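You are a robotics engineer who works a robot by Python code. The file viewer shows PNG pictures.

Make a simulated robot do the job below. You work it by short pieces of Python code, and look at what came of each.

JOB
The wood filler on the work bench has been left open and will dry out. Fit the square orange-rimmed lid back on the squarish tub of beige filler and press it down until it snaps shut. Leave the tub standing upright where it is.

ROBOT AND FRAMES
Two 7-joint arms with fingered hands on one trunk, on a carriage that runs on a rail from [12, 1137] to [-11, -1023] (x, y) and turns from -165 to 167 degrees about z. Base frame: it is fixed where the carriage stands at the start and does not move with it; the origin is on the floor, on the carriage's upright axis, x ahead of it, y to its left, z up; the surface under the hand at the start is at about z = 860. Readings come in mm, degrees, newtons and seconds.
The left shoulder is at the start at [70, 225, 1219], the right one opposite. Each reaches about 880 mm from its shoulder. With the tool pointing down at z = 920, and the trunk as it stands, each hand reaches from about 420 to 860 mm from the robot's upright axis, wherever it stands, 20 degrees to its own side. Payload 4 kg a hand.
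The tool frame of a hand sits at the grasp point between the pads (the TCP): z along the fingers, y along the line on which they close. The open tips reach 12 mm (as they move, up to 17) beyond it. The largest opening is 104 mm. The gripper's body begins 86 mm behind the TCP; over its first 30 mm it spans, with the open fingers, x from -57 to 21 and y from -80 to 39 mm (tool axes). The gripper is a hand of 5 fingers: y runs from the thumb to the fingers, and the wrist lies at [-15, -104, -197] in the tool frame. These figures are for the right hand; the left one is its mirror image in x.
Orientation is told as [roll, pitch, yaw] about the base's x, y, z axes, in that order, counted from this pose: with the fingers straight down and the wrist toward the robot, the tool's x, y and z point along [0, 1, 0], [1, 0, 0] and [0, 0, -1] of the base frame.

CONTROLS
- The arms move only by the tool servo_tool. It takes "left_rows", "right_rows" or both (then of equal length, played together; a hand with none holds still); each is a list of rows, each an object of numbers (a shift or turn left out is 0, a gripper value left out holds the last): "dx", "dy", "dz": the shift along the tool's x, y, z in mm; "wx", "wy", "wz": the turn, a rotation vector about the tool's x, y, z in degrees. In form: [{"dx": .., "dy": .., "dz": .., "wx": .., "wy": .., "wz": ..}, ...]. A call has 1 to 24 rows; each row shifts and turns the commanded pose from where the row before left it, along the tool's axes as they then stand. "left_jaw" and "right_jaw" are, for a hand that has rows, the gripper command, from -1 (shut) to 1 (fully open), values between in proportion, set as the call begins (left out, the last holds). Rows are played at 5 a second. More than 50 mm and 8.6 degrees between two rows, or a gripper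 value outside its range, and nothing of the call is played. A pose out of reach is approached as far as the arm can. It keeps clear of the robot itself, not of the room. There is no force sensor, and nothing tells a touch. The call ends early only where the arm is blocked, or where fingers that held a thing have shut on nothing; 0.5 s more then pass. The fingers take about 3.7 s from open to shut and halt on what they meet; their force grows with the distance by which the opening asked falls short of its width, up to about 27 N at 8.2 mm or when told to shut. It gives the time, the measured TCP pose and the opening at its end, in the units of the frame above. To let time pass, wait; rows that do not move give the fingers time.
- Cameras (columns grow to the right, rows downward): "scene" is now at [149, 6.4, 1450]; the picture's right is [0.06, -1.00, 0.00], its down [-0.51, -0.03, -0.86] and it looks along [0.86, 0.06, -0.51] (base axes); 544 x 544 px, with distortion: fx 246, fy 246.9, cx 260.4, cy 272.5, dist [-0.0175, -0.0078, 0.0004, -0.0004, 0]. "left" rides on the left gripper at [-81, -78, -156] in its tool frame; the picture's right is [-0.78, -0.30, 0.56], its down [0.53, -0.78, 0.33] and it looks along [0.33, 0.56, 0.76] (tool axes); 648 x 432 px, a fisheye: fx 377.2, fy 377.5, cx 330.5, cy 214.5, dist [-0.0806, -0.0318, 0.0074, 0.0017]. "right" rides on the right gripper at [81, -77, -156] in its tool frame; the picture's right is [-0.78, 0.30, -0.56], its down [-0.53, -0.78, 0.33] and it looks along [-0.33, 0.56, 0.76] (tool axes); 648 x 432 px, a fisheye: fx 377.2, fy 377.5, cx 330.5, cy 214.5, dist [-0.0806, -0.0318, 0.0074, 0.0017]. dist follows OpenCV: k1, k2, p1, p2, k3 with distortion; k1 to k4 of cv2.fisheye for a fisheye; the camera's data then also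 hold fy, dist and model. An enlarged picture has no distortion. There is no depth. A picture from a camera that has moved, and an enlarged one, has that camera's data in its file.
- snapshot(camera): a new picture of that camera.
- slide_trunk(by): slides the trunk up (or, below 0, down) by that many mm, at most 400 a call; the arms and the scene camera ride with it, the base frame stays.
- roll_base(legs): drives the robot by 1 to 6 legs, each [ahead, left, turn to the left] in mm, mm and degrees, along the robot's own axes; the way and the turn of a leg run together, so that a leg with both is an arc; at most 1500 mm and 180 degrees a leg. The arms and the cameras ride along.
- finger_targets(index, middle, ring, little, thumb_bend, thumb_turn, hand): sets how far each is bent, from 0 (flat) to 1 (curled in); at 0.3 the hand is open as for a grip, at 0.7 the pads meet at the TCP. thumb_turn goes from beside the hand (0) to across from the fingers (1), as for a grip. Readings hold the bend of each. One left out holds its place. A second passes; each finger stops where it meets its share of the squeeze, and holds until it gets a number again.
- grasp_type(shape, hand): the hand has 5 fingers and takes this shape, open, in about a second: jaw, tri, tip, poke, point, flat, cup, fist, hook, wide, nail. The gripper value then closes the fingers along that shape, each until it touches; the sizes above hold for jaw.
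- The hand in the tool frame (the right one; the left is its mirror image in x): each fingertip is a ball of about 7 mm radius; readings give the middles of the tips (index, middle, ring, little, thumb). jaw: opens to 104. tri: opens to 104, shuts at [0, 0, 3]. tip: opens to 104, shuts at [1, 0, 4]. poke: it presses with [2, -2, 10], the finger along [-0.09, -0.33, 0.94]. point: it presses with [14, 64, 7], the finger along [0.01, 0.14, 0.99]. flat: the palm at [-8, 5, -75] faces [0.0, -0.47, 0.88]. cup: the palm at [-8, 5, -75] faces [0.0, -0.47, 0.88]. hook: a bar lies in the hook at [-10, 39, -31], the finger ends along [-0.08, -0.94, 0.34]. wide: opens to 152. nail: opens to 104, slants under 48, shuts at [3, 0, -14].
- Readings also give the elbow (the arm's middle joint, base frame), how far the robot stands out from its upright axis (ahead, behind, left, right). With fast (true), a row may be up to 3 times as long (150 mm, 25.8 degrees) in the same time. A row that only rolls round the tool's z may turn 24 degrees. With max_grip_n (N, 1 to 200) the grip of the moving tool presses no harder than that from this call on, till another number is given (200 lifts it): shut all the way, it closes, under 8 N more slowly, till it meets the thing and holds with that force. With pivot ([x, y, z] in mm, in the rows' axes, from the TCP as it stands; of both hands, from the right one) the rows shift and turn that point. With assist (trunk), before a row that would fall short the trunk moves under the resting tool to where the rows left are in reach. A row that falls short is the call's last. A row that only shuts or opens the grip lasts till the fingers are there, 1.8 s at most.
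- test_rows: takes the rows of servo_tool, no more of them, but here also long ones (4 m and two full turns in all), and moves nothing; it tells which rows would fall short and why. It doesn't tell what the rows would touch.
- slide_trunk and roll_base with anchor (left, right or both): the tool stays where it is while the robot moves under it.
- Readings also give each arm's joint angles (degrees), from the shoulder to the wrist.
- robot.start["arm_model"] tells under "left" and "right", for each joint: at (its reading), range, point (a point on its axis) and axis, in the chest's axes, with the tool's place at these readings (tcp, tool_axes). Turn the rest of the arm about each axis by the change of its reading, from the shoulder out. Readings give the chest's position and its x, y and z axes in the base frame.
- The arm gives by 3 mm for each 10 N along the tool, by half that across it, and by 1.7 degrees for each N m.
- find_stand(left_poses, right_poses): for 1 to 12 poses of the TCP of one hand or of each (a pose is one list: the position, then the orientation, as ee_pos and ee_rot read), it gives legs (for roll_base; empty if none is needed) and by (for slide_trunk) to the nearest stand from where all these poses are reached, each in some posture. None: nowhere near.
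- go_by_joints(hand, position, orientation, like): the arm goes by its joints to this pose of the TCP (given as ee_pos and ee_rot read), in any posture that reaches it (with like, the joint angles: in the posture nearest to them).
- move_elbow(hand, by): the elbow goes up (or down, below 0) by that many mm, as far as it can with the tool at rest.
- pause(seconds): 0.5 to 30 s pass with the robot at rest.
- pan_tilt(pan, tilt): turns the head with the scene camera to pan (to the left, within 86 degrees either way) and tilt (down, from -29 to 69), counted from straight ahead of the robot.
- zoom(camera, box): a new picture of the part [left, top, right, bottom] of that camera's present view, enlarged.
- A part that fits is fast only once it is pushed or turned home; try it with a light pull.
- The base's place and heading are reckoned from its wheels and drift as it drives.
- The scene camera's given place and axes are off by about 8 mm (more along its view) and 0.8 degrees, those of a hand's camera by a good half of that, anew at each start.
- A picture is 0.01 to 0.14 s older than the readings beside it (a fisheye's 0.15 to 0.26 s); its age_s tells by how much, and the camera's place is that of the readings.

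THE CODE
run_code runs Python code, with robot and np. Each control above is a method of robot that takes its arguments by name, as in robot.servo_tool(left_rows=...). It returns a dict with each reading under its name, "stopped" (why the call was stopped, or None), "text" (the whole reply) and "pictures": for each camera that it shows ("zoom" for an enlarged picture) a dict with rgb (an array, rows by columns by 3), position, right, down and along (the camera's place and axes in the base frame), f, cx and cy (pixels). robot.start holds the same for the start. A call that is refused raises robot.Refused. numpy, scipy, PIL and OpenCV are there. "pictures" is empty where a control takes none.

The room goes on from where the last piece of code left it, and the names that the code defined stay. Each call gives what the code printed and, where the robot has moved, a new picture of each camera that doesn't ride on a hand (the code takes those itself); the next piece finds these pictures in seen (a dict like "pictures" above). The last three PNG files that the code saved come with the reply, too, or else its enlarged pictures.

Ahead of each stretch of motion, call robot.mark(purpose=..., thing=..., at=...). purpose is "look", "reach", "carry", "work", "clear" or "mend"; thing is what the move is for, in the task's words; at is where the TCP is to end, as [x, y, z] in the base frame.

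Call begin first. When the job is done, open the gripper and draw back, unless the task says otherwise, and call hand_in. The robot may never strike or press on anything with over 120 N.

Request:
begin()

```text
The code runs in /workdir/runs/start0.
clock: 0.0
left_ee_pos: [525.2, 338.3, 1146.9]
left_ee_rot: [0.0, 0.0, -0.1]
left_grip_width: 103.5
left_shape: jaw
left_bend: [0.3, 0.3, 0.3, 0.3, 0.3, 0.97]
left_fingertips: [[-6.2, 58.4, 3.2], [11.0, 58.7, 3.6], [28.0, 59.4, 0.4], [42.5, 56.7, -18.6], [-0.1, -59.2, 1.5]]
left_joint angles: [57.5, 59.3, -24.2, 114.0, 63.3, -100.7, 33.4]
left_elbow: [231.8, 515.1, 1138.5]
right_ee_pos: [489.1, -181.8, 1209.3]
right_ee_rot: [0.0, 0.0, 0.0]
right_grip_width: 103.7
right_shape: jaw
right_bend: [0.3, 0.3, 0.3, 0.3, 0.3, 0.97]
right_fingertips: [[5.4, 58.5, 2.4], [-10.5, 58.8, 4.3], [-27.7, 58.5, -0.4], [-43.1, 57.1, -17.9], [0.0, -58.8, 2.8]]
right_joint angles: [109.5, 51.8, -76.5, 119.6, 80.5, -94.9, 66.2]
right_elbow: [280.7, -482.0, 1298.8]
trunk travel left (down, up): [-714.0, 226.0]
robot x, y, heading: [-1.2, 0.1, 0.0]
stands out: [601.0, 228.0, 1358.0, 1244.0]
chest position: [0.3, 1.2, 1218.2]
chest axes: [[1.0, 0.0, 0.0], [0.0, 1.0, 0.0], [0.0, 0.0, 1.0]]
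head pan, tilt: [3.7, 30.5]
at 0 s; pictures: scene
```

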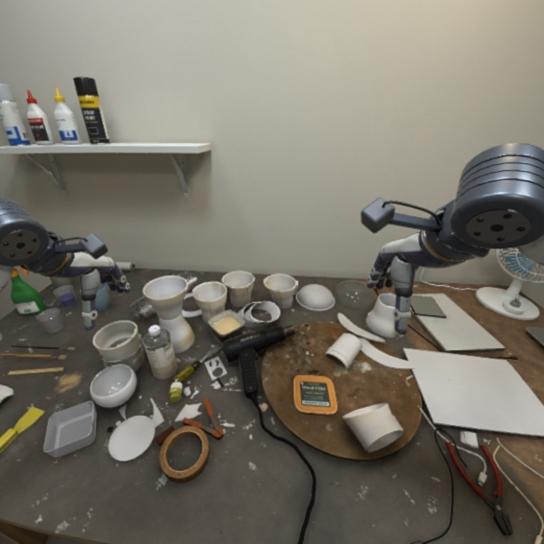

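```python
from PIL import Image
import cv2
def save(p,name,s=1):
    im=Image.fromarray(np.asarray(p['rgb']).astype(np.uint8))
    if s!=1: im=im.resize((int(im.width*s),int(im.height*s)),Image.LANCZOS)
    im.save(name)
def info(p): return {k:(np.round(v,4).tolist() if not isinstance(v,(str,dict)) and v is not None else v) for k,v in p.items() if k!='rgb'}
s0=robot.snapshot(camera='scene')['pictures']['scene']; print(info(s0))
zA=robot.zoom(camera='scene',box=[170,260,410,500])['pictures']['zoom']; save(zA,'a.png'); print(info(zA), zA['rgb'].shape)
zT=robot.zoom(camera='scene',box=[185,285,275,375])['pictures']['zoom']; save(zT,'b.png'); print(info(zT))
zL=robot.zoom(camera='scene',box=[270,350,360,440])['pictures']['zoom']; save(zL,'c.png'); print(info(zL))
print(robot.start.keys()); print(robot.start['arm_model'])
```

```text
{'position': [149.0, 6.4, 1450.0], 'right': [0.0646, -0.9979, 0.0], 'down': [-0.5065, -0.0328, -0.8616], 'along': [0.8598, 0.0556, -0.5075], 'f': 246.0, 'cx': 260.4, 'cy': 272.5, 'fy': 246.9, 'dist': [-0.0175, -0.0078, 0.0004, -0.0004, 0.0], 'model': 'radial', 'age_s': 0.029}
{'position': [149.0, 6.4, 1450.0], 'right': [0.0646, -0.9979, 0.0], 'down': [-0.5065, -0.0328, -0.8616], 'along': [0.8598, 0.0556, -0.5075], 'f': 539.5, 'cx': 203.2, 'cy': 28.0, 'age_s': 0.029} (544, 544, 3)
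{'position': [149.0, 6.4, 1450.0], 'right': [0.0646, -0.9979, 0.0], 'down': [-0.5065, -0.0328, -0.8616], 'along': [0.8598, 0.0556, -0.5075], 'f': 1480.9, 'cx': 455.6, 'cy': -74.6, 'age_s': 0.029}
{'position': [149.0, 6.4, 1450.0], 'right': [0.0646, -0.9979, 0.0], 'down': [-0.5065, -0.0328, -0.8616], 'along': [0.8598, 0.0556, -0.5075], 'f': 1455.6, 'cx': -55.9, 'cy': -457.9, 'age_s': 0.029}
dict_keys(['stopped', 'text', 'clock', 'left_ee_pos', 'left_ee_rot', 'left_grip_width', 'left_shape', 'left_bend', 'left_fingertips', 'left_joint angles', 'left_elbow', 'right_ee_pos', 'right_ee_rot', 'right_grip_width', 'right_shape', 'right_bend', 'right_fingertips', 'right_joint angles', 'right_elbow', 'trunk travel left (down, up)', 'robot x, y, heading', 'stands out', 'chest position', 'chest axes', 'head pan, tilt', 'pictures', 'arm_model'])
{'left': {'at': [57.5, 59.32, -24.16, 114.0, 63.35, -100.66, 33.37], 'range': [[-66.0, 170.0], [-23.0, 147.0], [-147.0, 147.0], [2.0, 144.0], [-164.0, 164.0], [-115.0, 115.0], [-172.0, 172.0]], 'point': [[70.0, 155.0, 0.0], [70.0, 225.0, 0.0], [113.9, 312.7, -28.0], [232.0, 513.2, -81.6], [302.0, 471.9, -16.2], [420.4, 354.3, 123.4], [453.5, 354.3, 79.5]], 'axis': [[0.0, -1.0, 0.0], [0.5373, 0.0, 0.8434], [-0.4303, -0.8601, 0.2741], [0.4419, -0.4655, -0.7669], [-0.5441, 0.5406, -0.6416], [-0.4392, -0.8351, -0.3311], [-0.6018, -0.0001, 0.7986]], 'slides': [False, False, False, False, False, False, False], 'tcp': [524.8, 339.3, -73.8], 'tool_axes': [[-0.0001, 1.0, 0.0001], [1.0, 0.0001, 0.0], [0.0, 0.0001, -1.0]]}, 'right': {'at': [109.5, 51.75, -76.5, 119.63, 80.5, -94.92, 66.23], 'range': [[-66.0, 170.0], [-23.0, 147.0], [-147.0, 147.0], [2.0, 144.0], [-164.0, 164.0], [-115.0, 115.0], [-172.0, 172.0]], 'point': [[70.0, -155.0, 0.0], [70.0, -225.0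, 0.0], [129.5, -305.1, 21.1], [281.2, -480.0, 79.8], [325.3, -394.3, 119.9], [384.0, -196.0, 187.5], [417.0, -196.0, 143.5]], 'axis': [[0.0, -1.0, 0.0], [0.3338, 0.0, -0.9426], [0.5836, -0.7853, 0.2067], [-0.4974, -0.1445, 0.8554], [0.2695, 0.9115, 0.3107], [0.7312, -0.4037, 0.5499], [0.6012, 0.0005, -0.7991]], 'slides': [False, False, False, False, False, False, False], 'tcp': [488.3, -180.9, -9.8], 'tool_axes': [[0.0002, 1.0, 0.0008], [1.0, -0.0002, -0.0008], [-0.0008, 0.0008, -1.0]]}}
at 0 s; pictures: a.png, b.png, c.png
```

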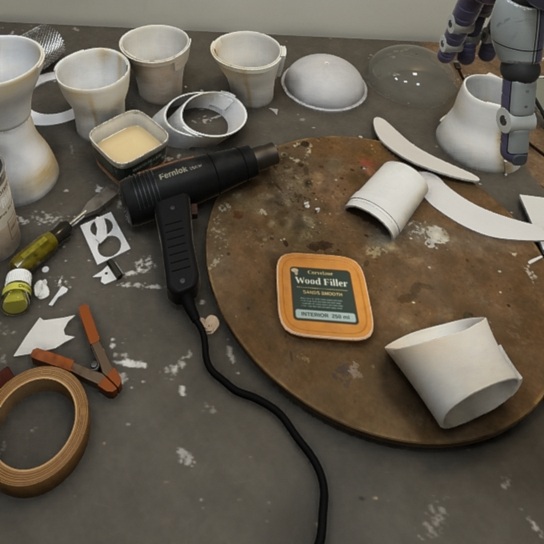

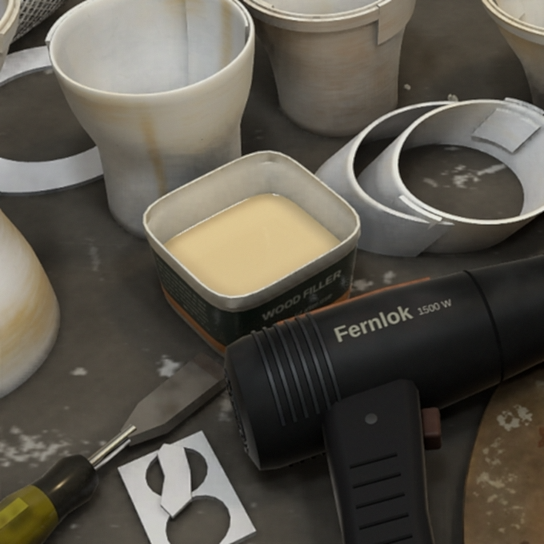

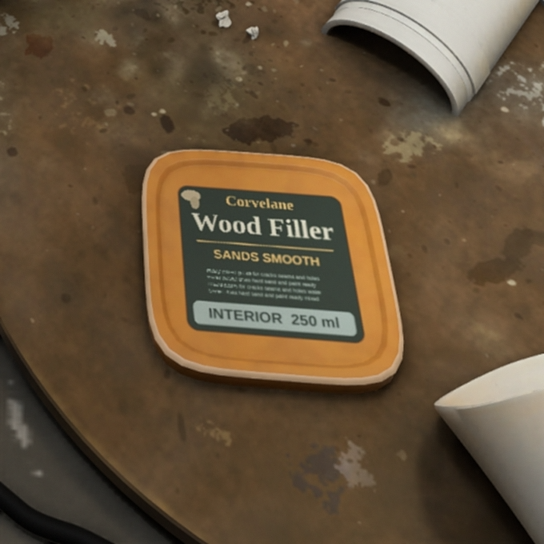

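```python
l0=robot.snapshot(camera='left')['pictures']['left']; r0=robot.snapshot(camera='right')['pictures']['right']
print(info(l0)); print(info(r0)); save(l0,'a.png',1.5); save(r0,'b.png',1.5); save(s0,'c.png',2)
```

```text
{'position': [447.4, 258.0, 1299.5], 'right': [-0.2954, -0.7758, -0.5575], 'down': [-0.7767, 0.5349, -0.3327], 'along': [0.5563, 0.3347, -0.7605], 'f': 377.2, 'cx': 330.5, 'cy': 214.5, 'fy': 377.5, 'dist': [-0.0806, -0.0318, 0.0074, 0.0017], 'model': 'fisheye', 'age_s': 0.243}
{'position': [411.3, -100.0, 1366.2], 'right': [0.2965, -0.7763, 0.5562], 'down': [-0.777, -0.5347, -0.332], 'along': [0.5552, -0.3338, -0.7618], 'f': 377.2, 'cx': 330.5, 'cy': 214.5, 'fy': 377.5, 'dist': [-0.0806, -0.0318, 0.0074, 0.0017], 'model': 'fisheye', 'age_s': 0.207}
at 0 s; pictures: a.png, b.png, c.png
```

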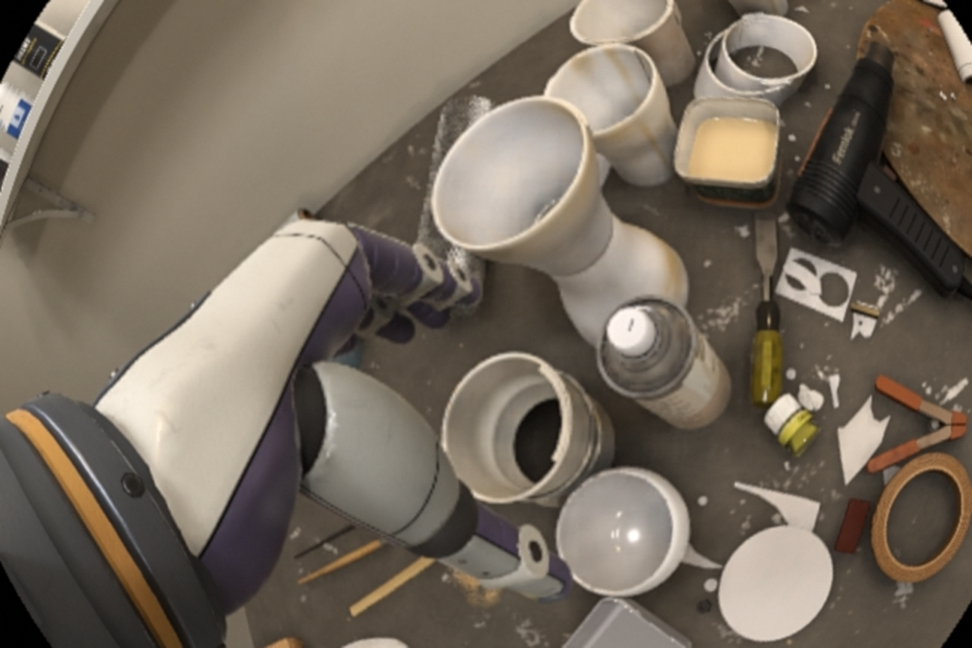

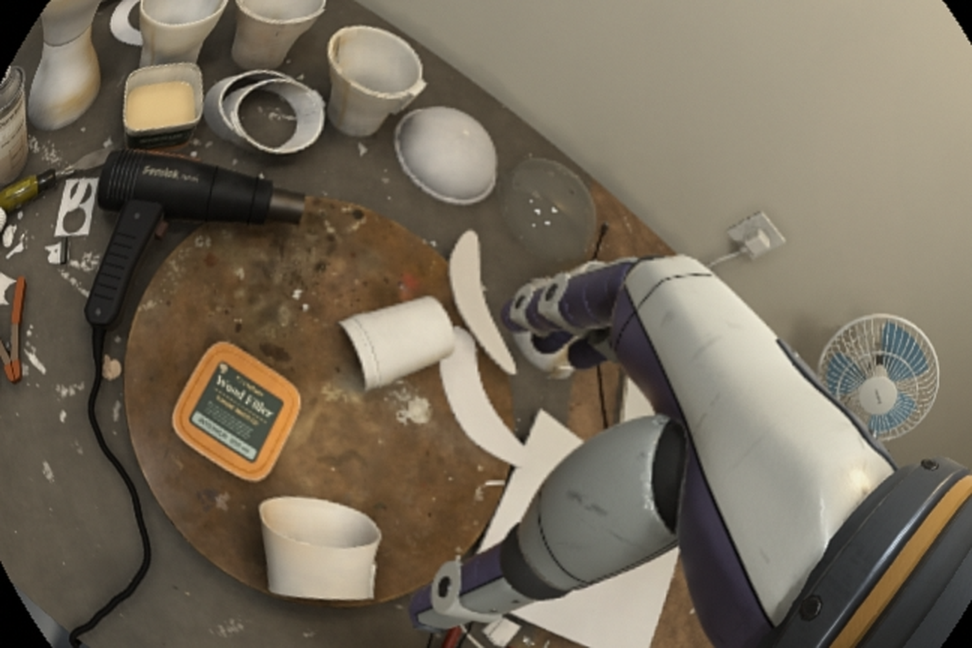

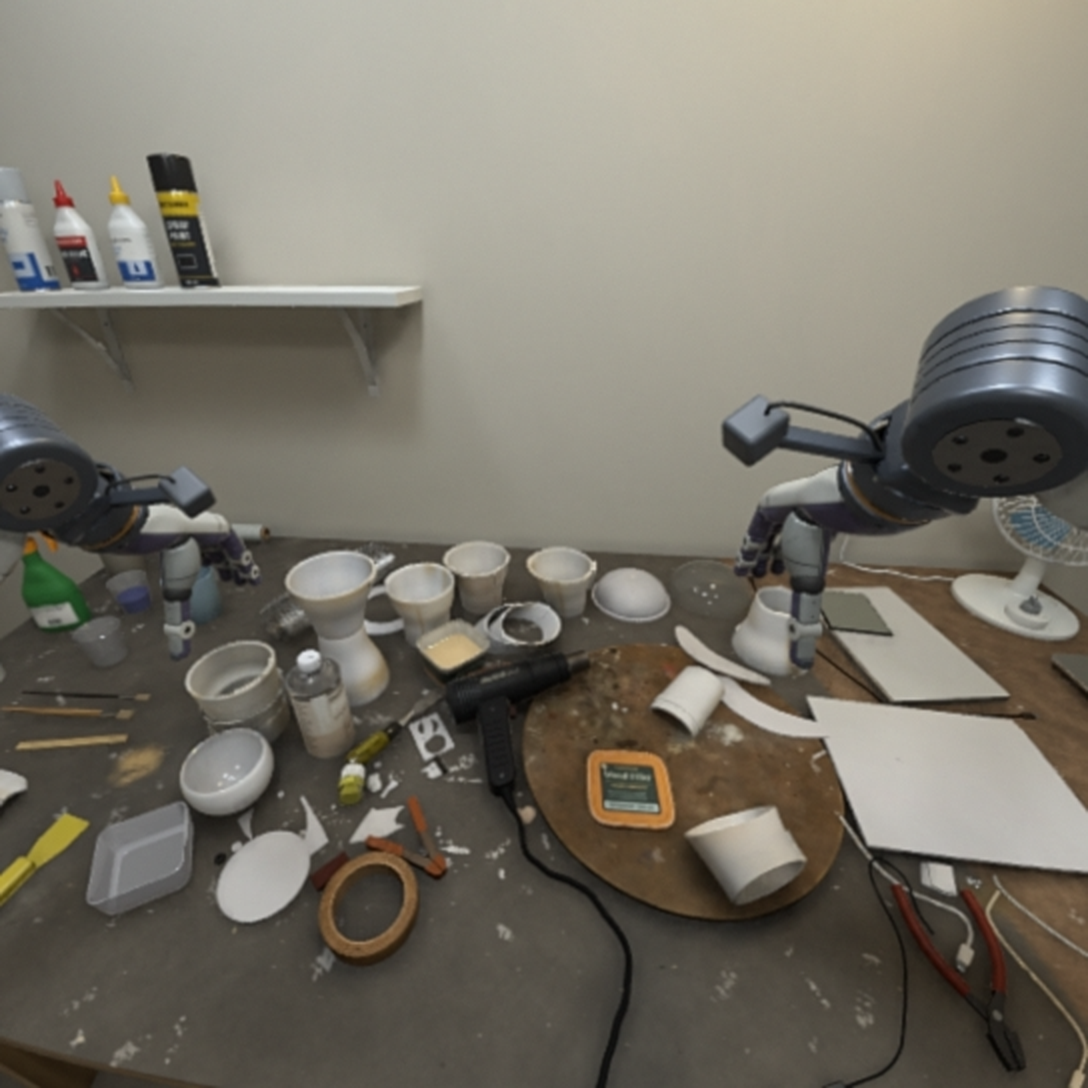

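```python
zTl=robot.zoom(camera='left',box=[432,46,540,154])['pictures']['zoom']; save(zTl,'a.png',2); print(info(zTl),zTl['rgb'].shape)
zTr=robot.zoom(camera='right',box=[55,15,163,123])['pictures']['zoom']; save(zTr,'b.png',2); print(info(zTr))
zLr=robot.zoom(camera='right',box=[100,215,216,331])['pictures']['zoom']; save(zLr,'c.png',2); print(info(zLr))
```

```text
{'position': [447.4, 258.0, 1299.5], 'right': [-0.2954, -0.7758, -0.5575], 'down': [-0.7767, 0.5349, -0.3327], 'along': [0.5563, 0.3347, -0.7605], 'f': 1437.5, 'cx': -403.5, 'cy': 866.5, 'age_s': 0.243} (648, 648, 3)
{'position': [411.3, -100.0, 1366.2], 'right': [0.2965, -0.7763, 0.5562], 'down': [-0.777, -0.5347, -0.332], 'along': [0.5552, -0.3338, -0.7618], 'f': 829.3, 'cx': 1062.8, 'cy': 821.6, 'age_s': 0.207}
{'position': [411.3, -100.0, 1366.2], 'right': [0.2965, -0.7763, 0.5562], 'down': [-0.777, -0.5347, -0.332], 'along': [0.5552, -0.3338, -0.7618], 'f': 1387.9, 'cx': 1086.2, 'cy': 48.5, 'age_s': 0.207}
at 0 s; pictures: a.png, b.png, c.png
```

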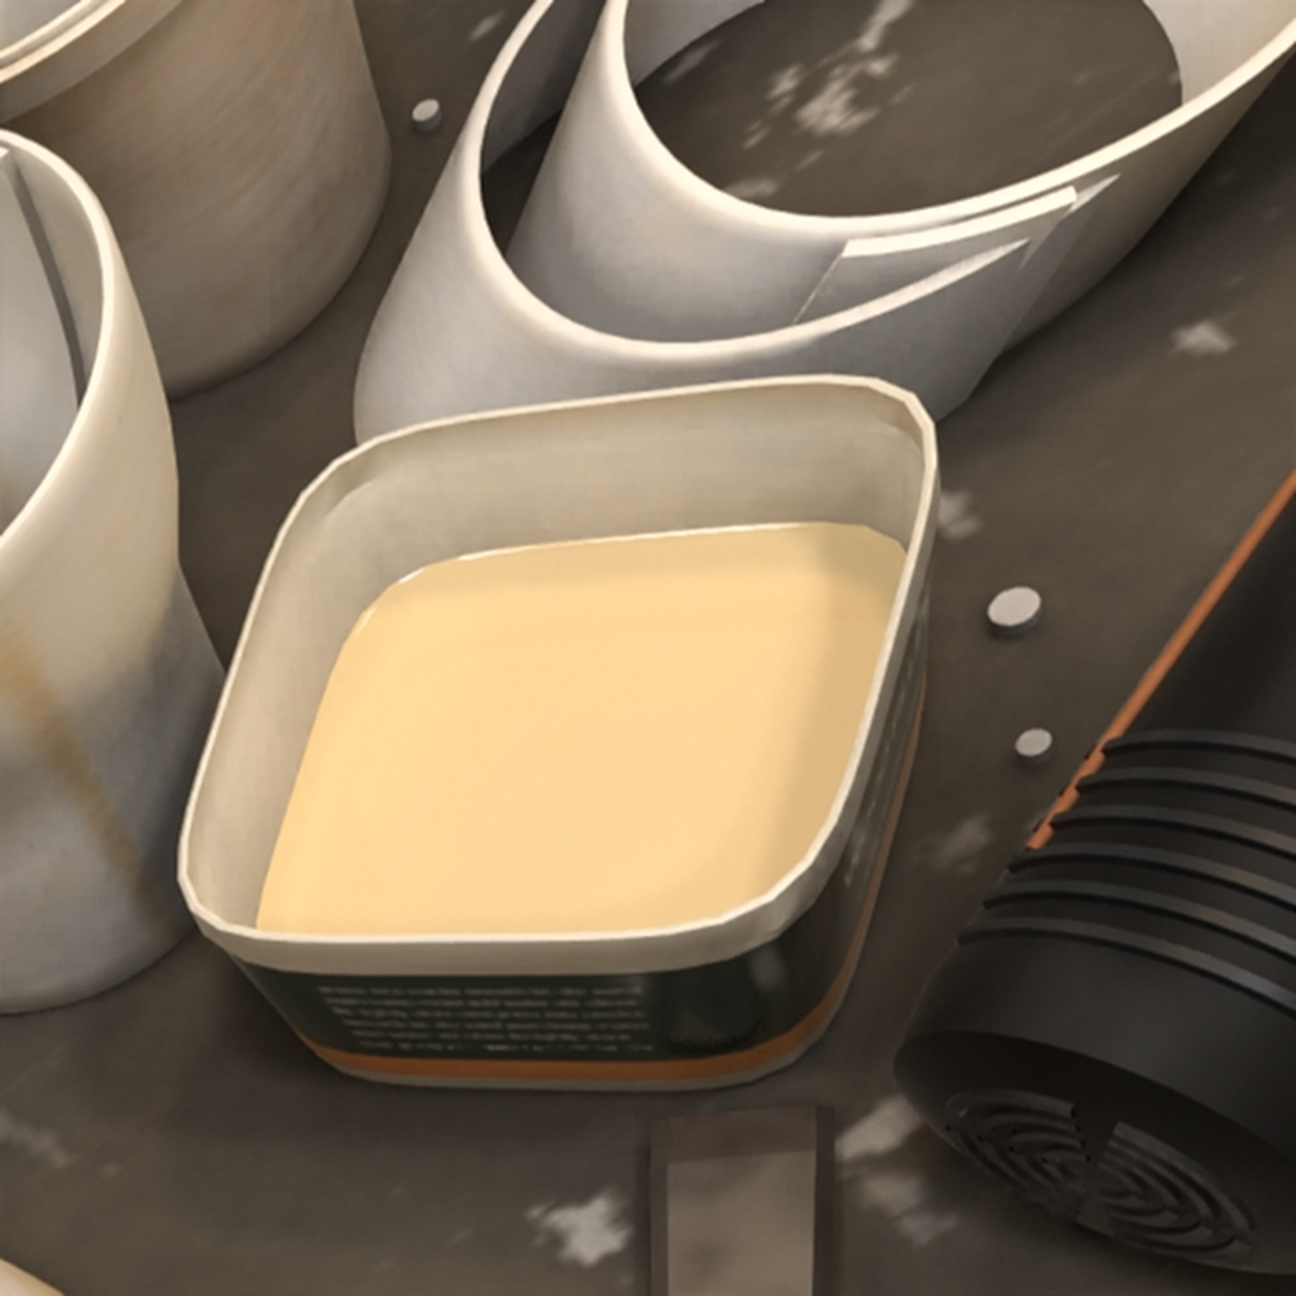

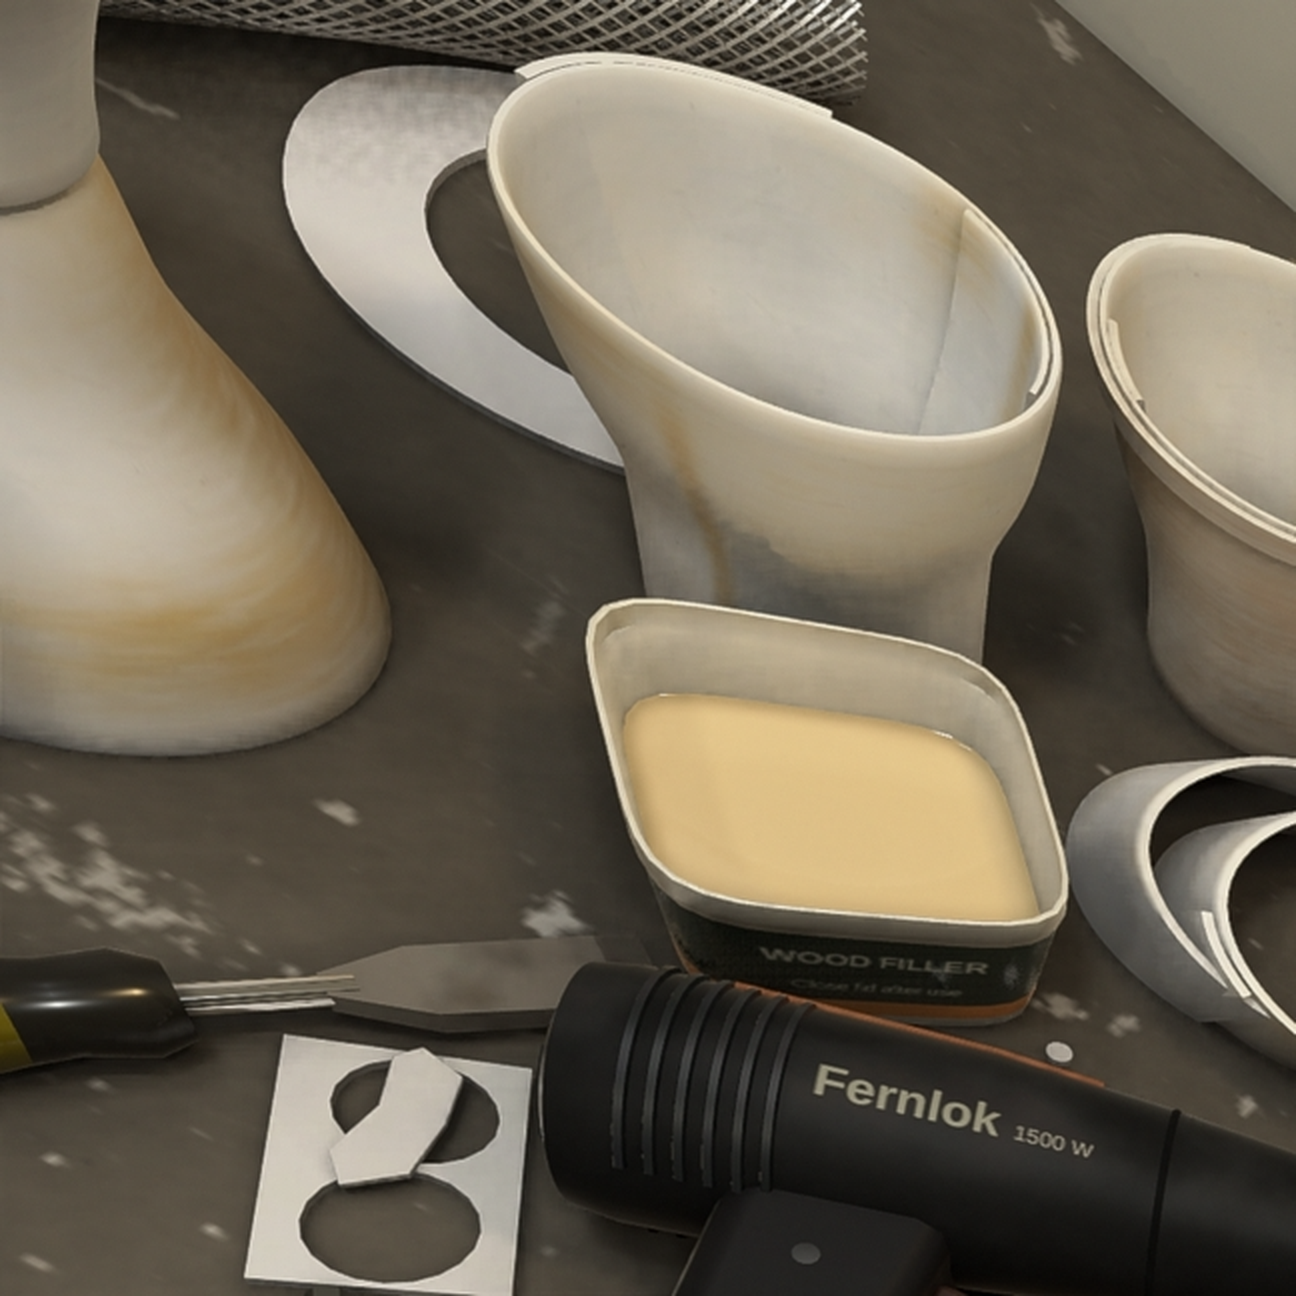

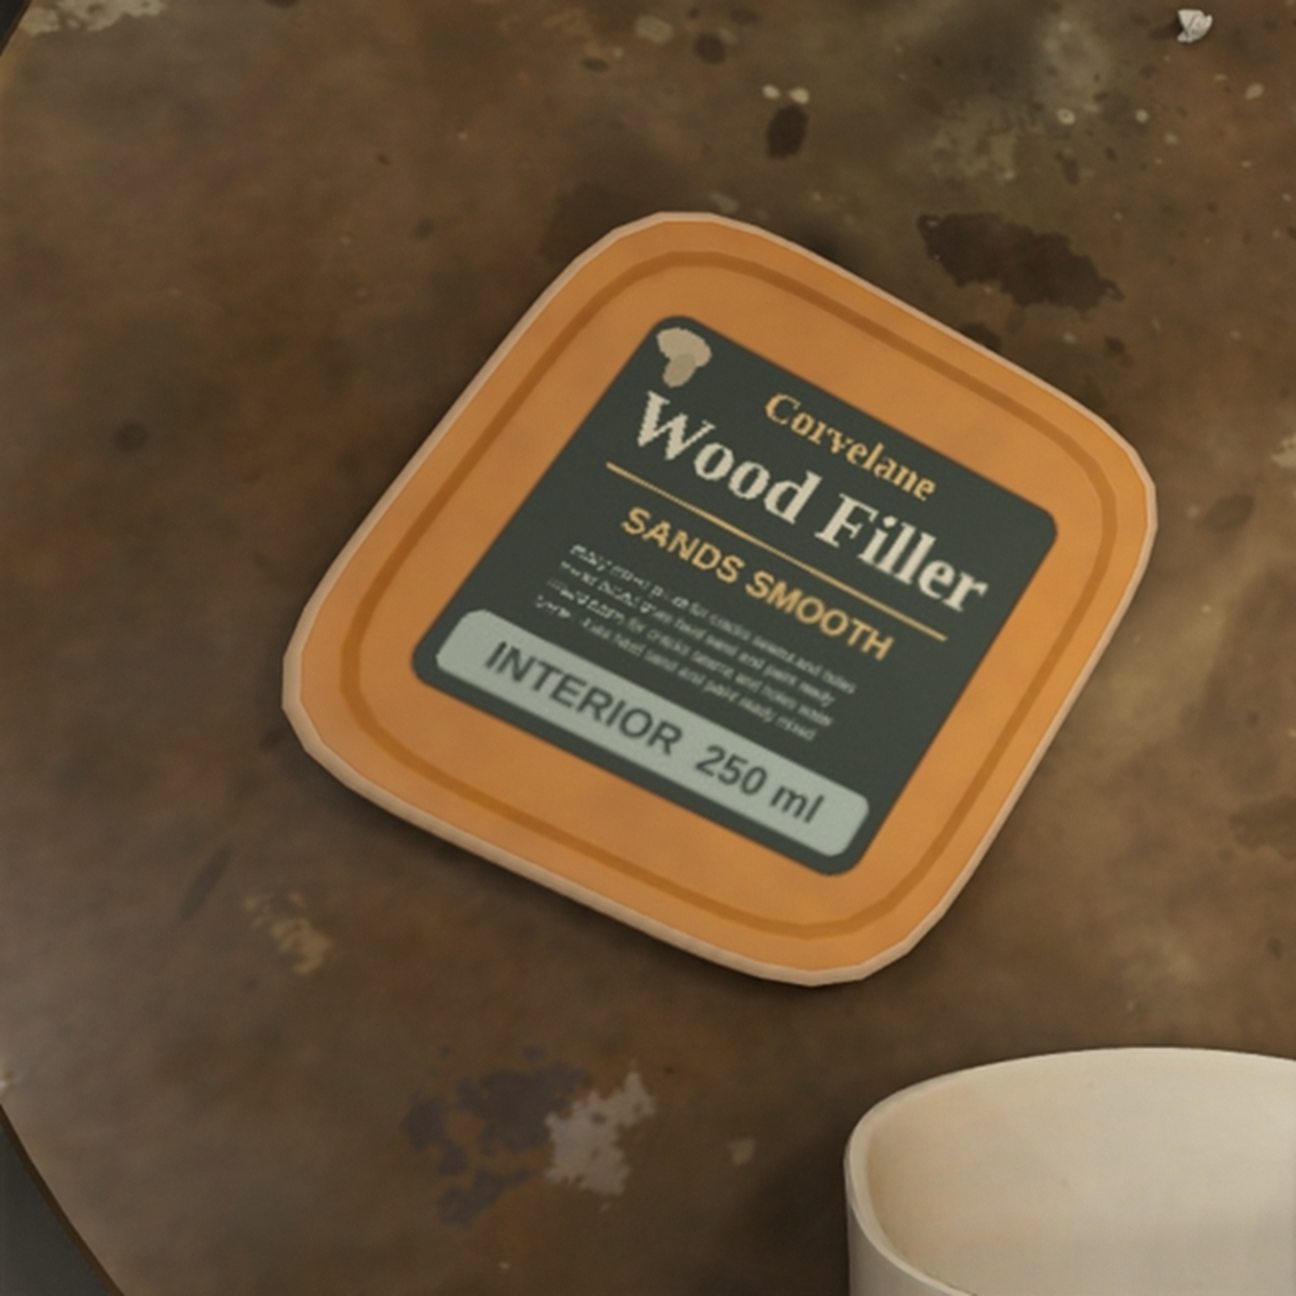

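```python
from scipy.optimize import least_squares
from scipy.spatial.transform import Rotation as Rot
def camR(p): 
    R=np.array([p['right'],p['down'],p['along']],float).T
    u,_,vt=np.linalg.svd(R); return u@vt
def ray(p,uv):
    uv=np.atleast_2d(np.array(uv,float))
    K=np.array([[p['f'],0,p['cx']],[0,p.get('fy',p['f']),p['cy']],[0,0,1]])
    m=p.get('model')
    if m=='fisheye': n=cv2.fisheye.undistortPoints(uv[:,None],K,np.array(p['dist']))[:,0]
    elif m=='radial': n=cv2.undistortPoints(uv[:,None],K,np.array(p['dist']))[:,0]
    else: n=(uv-K[:2,2])/p['f']
    d=np.c_[n,np.ones(len(n))]@camR(p).T
    return d/np.linalg.norm(d,axis=1)[:,None]
def proj(p,X):
    X=np.atleast_2d(np.array(X,float)); c=(X-np.array(p['position']))@camR(p)
    m=p.get('model'); f=np.array([p['f'],p.get('fy',p['f'])]); cc=np.array([p['cx'],p['cy']])
    if m=='fisheye':
        r=np.hypot(c[:,0],c[:,1]); th=np.arctan2(r,c[:,2]); k=p['dist']
        td=th*(1+k[0]*th**2+k[1]*th**4+k[2]*th**6+k[3]*th**8)
        return c[:,:2]/np.maximum(r,1e-9)[:,None]*td[:,None]*f+cc
    n=c[:,:2]/c[:,2:]
    if m=='radial':
        k1,k2,p1,p2,k3=p['dist']; r2=(n**2).sum(1); x,y=n.T
        s=1+k1*r2+k2*r2**2+k3*r2**3
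        n=np.c_[x*s+2*p1*x*y+p2*(r2+2*x*x), y*s+p1*(r2+2*y*y)+2*p2*x*y]
    return n*f+cc
def onz(p,uv,z):
    d=ray(p,uv); o=np.array(p['position'],float); return o+d*((z-o[2])/d[:,2])[:,None]
def tri(*obs):
    A=np.zeros((3,3));b=np.zeros(3);L=[]
    for p,uv in obs:
        d=ray(p,uv)[0];M=np.eye(3)-np.outer(d,d);A+=M;b+=M@np.array(p['position']);L.append((M,np.array(p['position'])))
    X=np.linalg.solve(A,b); return X.round(1),[round(float(np.linalg.norm(M@(X-o))),1) for M,o in L]
h=lambda *a:(np.array(a,float)+.5)/2-.5
print('splat',tri((zTl,h(585,1230)),(zTr,h(553,917)),(zT,(168,367))))
print('disc',tri((zTl,h(1015,607)),(zTr,h(1059,1051))))
print('lid blob',tri((zLr,h(683,350)),(zL,(191,197))))
print('lid line l',tri((zLr,h(608,465)),(zL,(196,241))))
print('lid line r',tri((zLr,h(945,638)),(zL,(334,249))))
def ortho(p,z,x0,x1,y0,y1,s=4):
    xs=np.arange(x1,x0,-1/s); ys=np.arange(y1,y0,-1/s)
    X,Y=np.meshgrid(xs,ys,indexing='ij')
    uv=proj(p,np.c_[X.ravel(),Y.ravel(),np.full(X.size,z)]).astype(np.float32).reshape(X.shape+(2,))
    return cv2.remap(np.asarray(p['rgb']).astype(np.uint8),uv[...,0],uv[...,1],cv2.INTER_CUBIC)
rimL=h((178,875),(183,840),(225,675),(300,497),(335,460),(385,435),(600,397),(830,375),(880,378),(915,395),(935,425),(938,470),(893,660),(838,825),(815,868),(775,900),(715,925),(500,943),(265,940),(222,930),(192,908))
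rimR=h((587,640),(592,617),(608,603),(645,598),(800,618),(945,650),(985,668),(1012,695),(1045,780),(1067,880),(1065,905),(1045,921),(1005,927),(860,918),(725,899),(680,882),(648,860),(612,760))
rimS=np.array([(143,219),(148,208),(195,179),(248,154),(265,151),(282,154),(320,180),(356,211),(360,224),(355,238),(305,270),(248,296),(230,299),(213,294),(176,264),(147,232)],float)
def sd(P,c,a,b,th,n):
    R=np.array([[np.cos(th),np.sin(th)],[-np.sin(th),np.cos(th)]]); q=(P[:,:2]-c)@R.T
    r=np.linalg.norm(q,axis=1); g=((abs(q[:,0])/a)**n+(abs(q[:,1])/b)**n)**(1/n)
    return r*(1-1/g)
for z in (905,910,915,920):
  for nm,p,uv in (('L',zTl,rimL),('R',zTr,rimR),('S',zT,rimS)):
    P=onz(p,uv,z); r=least_squares(lambda v:sd(P,v[:2],v[2],v[3],np.radians(v[4]),v[5]),[*P[:,:2].mean(0),45,45,35,5])
    print(z,nm,r.x.round(1),np.std(r.fun).round(2))
```

```text
splat (array([699.7, 195. , 842.9]), [5.0, 6.7, 2.1])
disc (array([754.3,  88.3, 841.7]), [5.5, 5.5])
lid blob (array([559.9, -80.3, 874.7]), [4.7, 4.7])
lid line l (array([538.4, -80.9, 875.3]), [5.0, 5.0])
lid line r (array([ 537. , -138.5,  878.3]), [4.7, 4.7])
905 L [758.2 158.2  48.7  48.2  45.7   4.8] 0.19
905 R [745.2 149.6  48.4  48.5  44.6   4.7] 0.33
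905 S [750.8 156.2  49.6  48.5  44.9   4.3] 0.44
910 L [754.3 159.5  48.1  47.6  45.7   4.8] 0.19
910 R [741.6 146.9  47.9  48.   44.6   4.7] 0.33
910 S [745.3 154.8  49.1  48.   44.9   4.3] 0.44
915 L [750.3 160.7  47.4  47.   45.7   4.8] 0.18
915 R [737.9 144.2  47.3  47.4  44.6   4.7] 0.33
915 S [739.8 153.4  48.7  47.6  44.9   4.3] 0.43
920 L [746.4 162.   46.8  46.4  45.7   4.8] 0.18
920 R [734.3 141.5  46.8  46.9  44.6   4.7] 0.32
920 S [734.2 152.   48.2  47.1  44.9   4.3] 0.43
at 0 s; pictures: none, as the robot has not moved
```

```python
lidR=h((283,660),(283,707),(306,752),(360,795),(550,890),(745,972),(812,986),(866,979),(908,954),(944,914),(1050,720),(1145,570),(1157,527),(1155,485),(1135,445),(1087,403),(920,305),(767,229),(710,212),(660,213),(617,228),(578,256),(430,432),(303,606))
lidS=np.array([(141,195),(146,170),(157,155),(175,150),(260,151),(330,160),(355,170),(370,185),(390,260),(404,340),(402,363),(388,379),(360,386),(280,383),(205,373),(175,360),(156,342),(146,300)],float)
for z in (865,870,875,880,885):
  for nm,p,uv in (('R',zLr,lidR),('S',zL,lidS)):
    P=onz(p,uv,z); r=least_squares(lambda v:sd(P,v[:2],v[2],v[3],np.radians(v[4]),v[5]),[*P[:,:2].mean(0),45,45,0,5])
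    print(z,nm,r.x.round(1),np.std(r.fun).round(2))
zRw=robot.zoom(camera='right',box=[40,20,400,420])['pictures']['zoom']
zLw=robot.zoom(camera='left',box=[330,10,630,310])['pictures']['zoom']
zSw=robot.zoom(camera='scene',box=[130,255,310,435])['pictures']['zoom']
Image.fromarray(ortho(zRw,860,350,950,-350,350,1.6)).save('a.png')
Image.fromarray(ortho(zLw,860,350,950,-350,350,1.6)).save('b.png')
save(zSw,'c.png',2)
```

```text
865 R [ 5.327e+02 -1.145e+02  5.350e+01  5.300e+01 -3.000e-01  5.000e+00] 0.43
865 S [ 541.6 -107.8   53.3   53.2   -1.1    4.7] 0.37
870 R [ 5.315e+02 -1.144e+02  5.300e+01  5.250e+01 -3.000e-01  5.000e+00] 0.43
870 S [ 538.3 -106.9   52.9   52.8   -1.1    4.7] 0.37
875 R [ 5.303e+02 -1.143e+02  5.240e+01  5.200e+01 -3.000e-01  5.000e+00] 0.42
875 S [ 534.9 -105.9   52.4   52.3   -1.1    4.7] 0.37
880 R [ 5.291e+02 -1.141e+02  5.190e+01  5.140e+01 -3.000e-01  5.000e+00] 0.42
880 S [ 531.6 -104.9   52.    51.9   -1.1    4.7] 0.36
885 R [ 5.279e+02 -1.140e+02  5.140e+01  5.090e+01 -3.000e-01  5.000e+00] 0.42
885 S [ 528.2 -103.9   51.5   51.4   -1.1    4.7] 0.36
at 0 s; pictures: a.png, b.png, c.png
```

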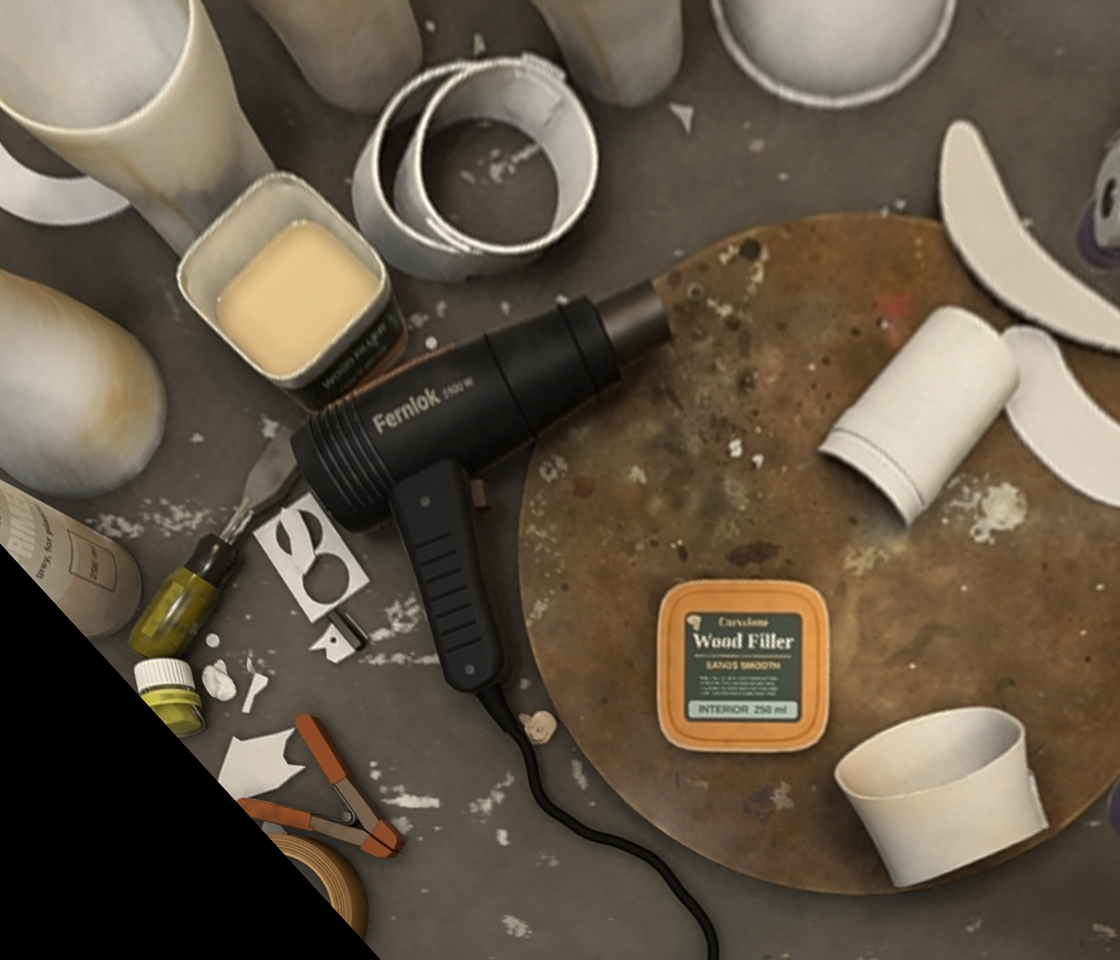

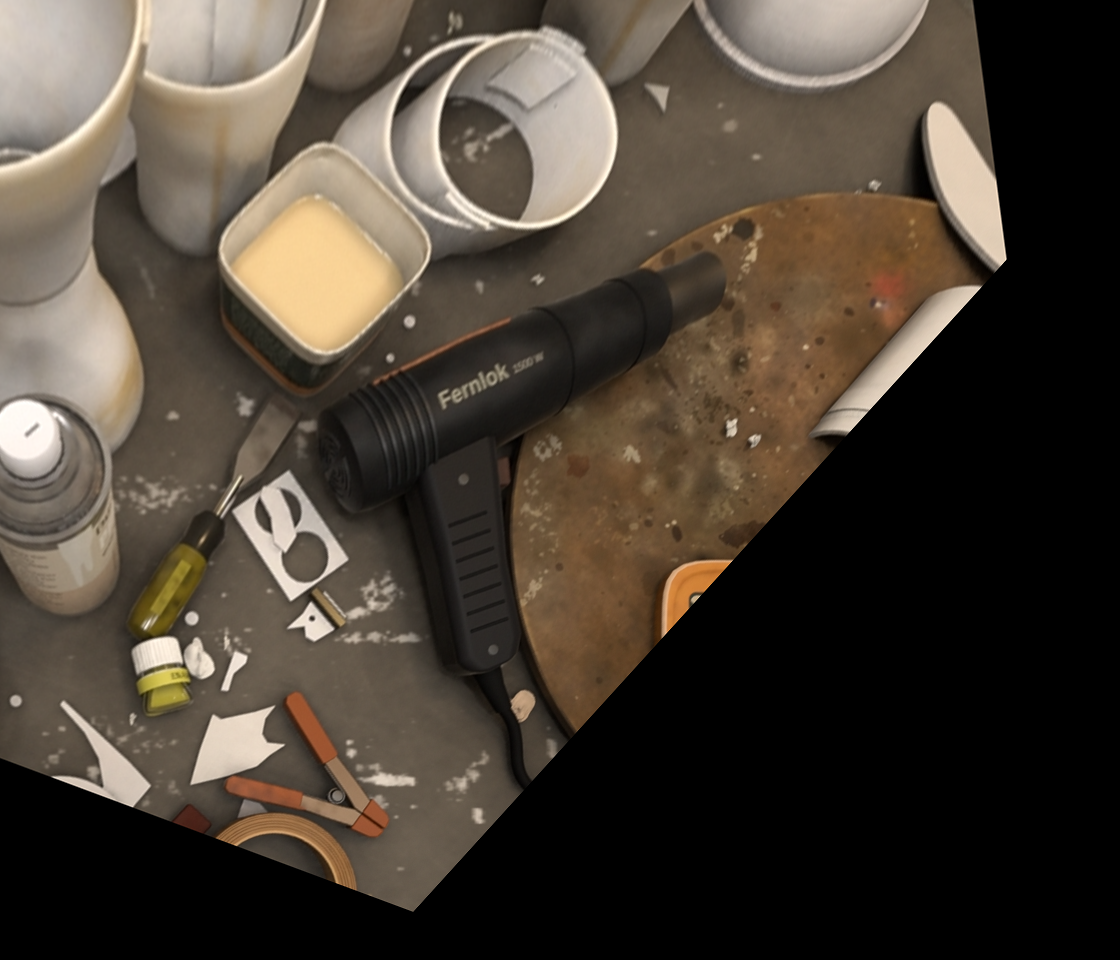

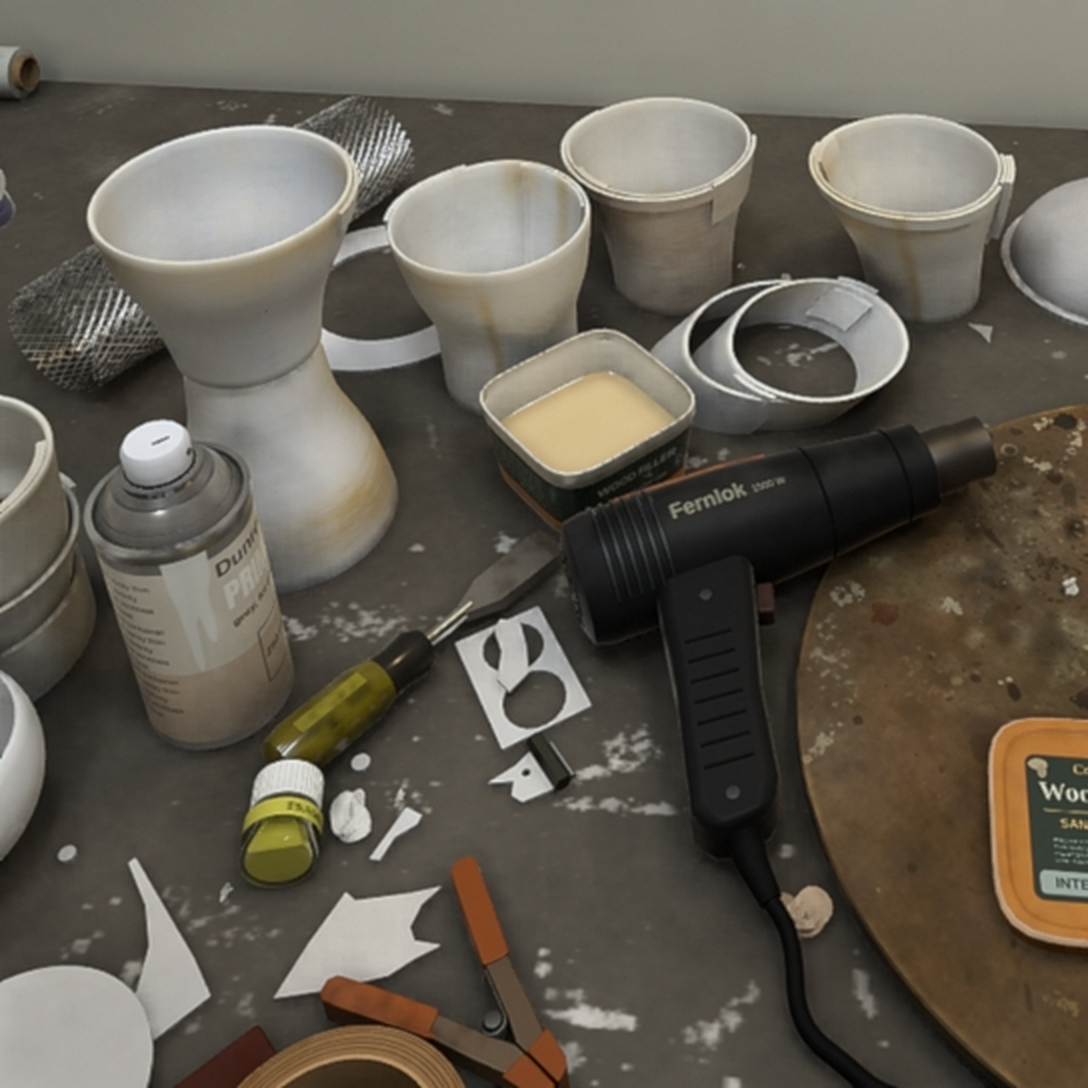

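```python
np.set_printoptions(suppress=True,linewidth=160)
import time
SZ={'scene':(544,544),'left':(648,432),'right':(648,432)}
def zoom_at(cam,base,X,half,minpx=None):
    W,H=SZ[cam]
    pts=np.array([[X[0]+a*half,X[1]+b*half,X[2]] for a in(-1,0,1) for b in(-1,0,1)])
    uv=proj(base,pts); lo=uv.min(0);hi=uv.max(0);c=(lo+hi)/2;s=max((hi-lo).max(),minpx or W/6)
    if not(0<c[0]<W and 0<c[1]<H): return None
    s=min(s,H-1)
    l=np.clip(c[0]-s/2,0,W-s);t=np.clip(c[1]-s/2,0,H-s)
    return robot.zoom(camera=cam,box=[int(l),int(t),int(l+s),int(t+s)])['pictures']['zoom']
def mosaic(cam,cells,half=60,z=860,s=3,base=None):
    r=robot.snapshot(camera=cam); base=r['pictures'][cam]
    tiles=[]
    for c in cells:
        zz=zoom_at(cam,base,[c[0],c[1],z],half)
        if zz is not None: tiles.append((c,zz))
    return dict(cam=cam,base=base,tiles=tiles,half=half,z=z,read={k:v for k,v in r.items() if k!='pictures'})
cells=[(x,y) for x in (440,550,660,770,880) for y in (-230,-120,-10,100,210)]
t=time.time()
V={}
for cam in ('scene','left','right'):
    V[cam+'0']=mosaic(cam,cells); print(cam,len(V[cam+'0']['tiles']),time.time()-t)
print(V['right0']['read'])
```

```text
scene 25 31.154616832733154
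left 17 69.53077602386475
right 24 113.79178810119629
{'stopped': None, 'text': 'taken', 'taken': ''}
at 0 s; pictures: 080_zoom.png, 081_zoom.png, 082_zoom.png
```

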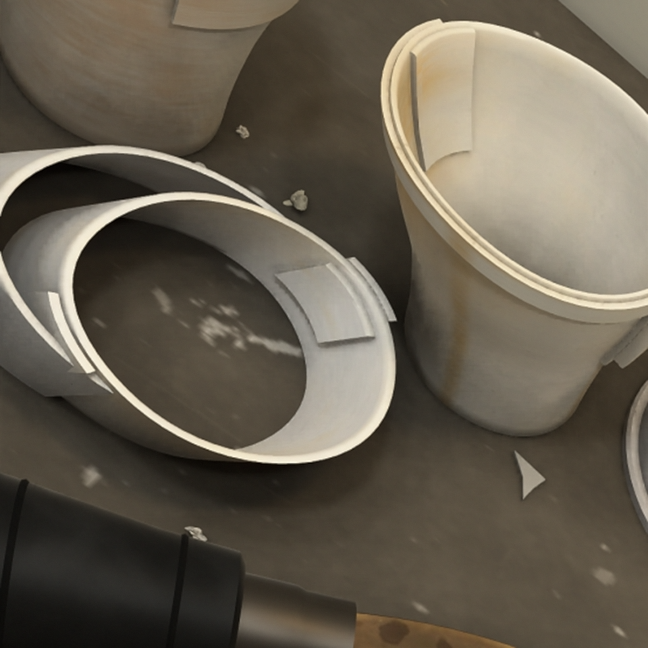

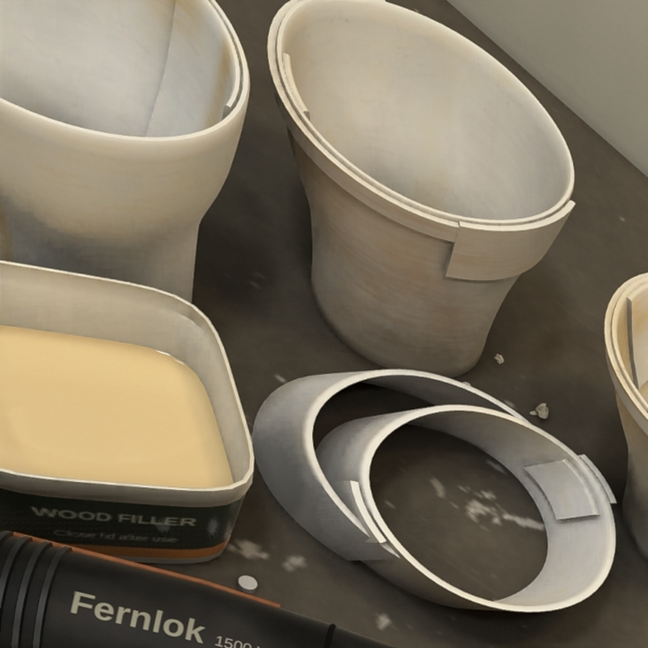

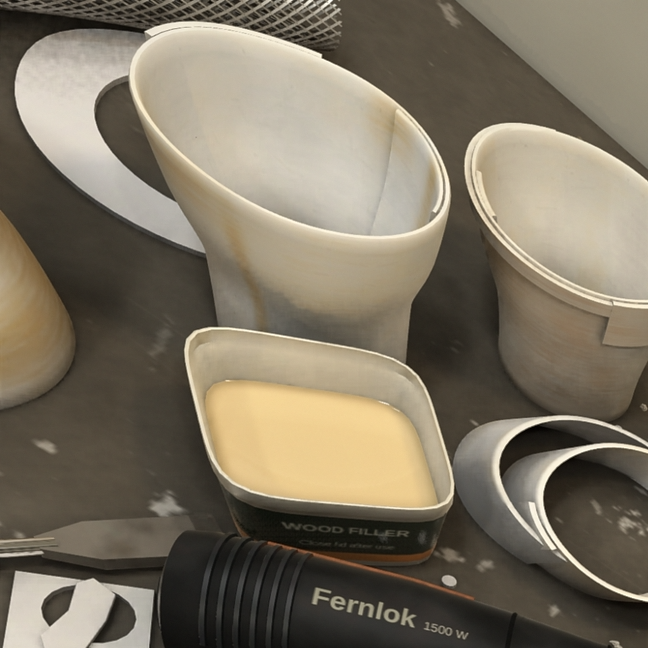

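```python
sift=cv2.SIFT_create(contrastThreshold=0.012)
def feats(v,s=3):
    P=[];D=[]
    for c,p in v['tiles']:
        hh=v['half']+15
        im=ortho(p,v['z'],c[0]-hh,c[0]+hh,c[1]-hh,c[1]+hh,s)
        g=cv2.cvtColor(im,cv2.COLOR_RGB2GRAY); m=cv2.erode((g>0).astype(np.uint8),np.ones((21,21),np.uint8))
        g=cv2.GaussianBlur(g,(0,0),0.8)
        k,d=sift.detectAndCompute(g,m)
        if d is None: continue
        for kk,dd in zip(k,d):
            x=c[0]+hh-(kk.pt[1]-.25)/s; y=c[1]+hh-(kk.pt[0]-.25)/s
            if abs(x-c[0])<=v['half']-5 and abs(y-c[1])<=v['half']-5 and kk.size<30: P.append((x,y,kk.size,kk.angle)); D.append(dd)
    v['P']=np.array(P);D=np.array(D); v['D']=np.sqrt(D/D.sum(1)[:,None]).astype(np.float32)
    X=np.c_[v['P'][:,:2],np.full(len(P),v['z'])]-np.array(v['base']['position'])
    d=X@camR(v['base']); v['rays']=d/np.linalg.norm(d,axis=1)[:,None]
def match(a,b,rad=45):
    out=[]
    dist=np.linalg.norm(a['P'][:,None,:2]-b['P'][None,:,:2],axis=2)
    dd=np.sqrt(np.maximum(2-2*a['D']@b['D'].T,0)); dd[dist>rad]=9
    for i in range(len(dd)):
        j,k=np.argsort(dd[i])[:2]
        da=abs((a['P'][i,3]-b['P'][j,3]+180)%360-180)
        if dd[i,j]<0.38 and dd[i,j]<0.75*dd[i,k] and da<15 and dd[:,j].argmin()==i and .75<a['P'][i,2]/b['P'][j,2]<1.33: out.append((i,j))
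    return np.array(out).reshape(-1,2)
for v in V.values(): feats(v); print(len(v['P']))
import itertools
M={}
for a,b in itertools.combinations(V,2): M[a,b]=match(V[a],V[b]); print(a,b,len(M[a,b]))
```

```text
3939
2634
4247
scene0 left0 774
scene0 right0 1647
left0 right0 678
at 0 s; pictures: none, as the robot has not moved
```

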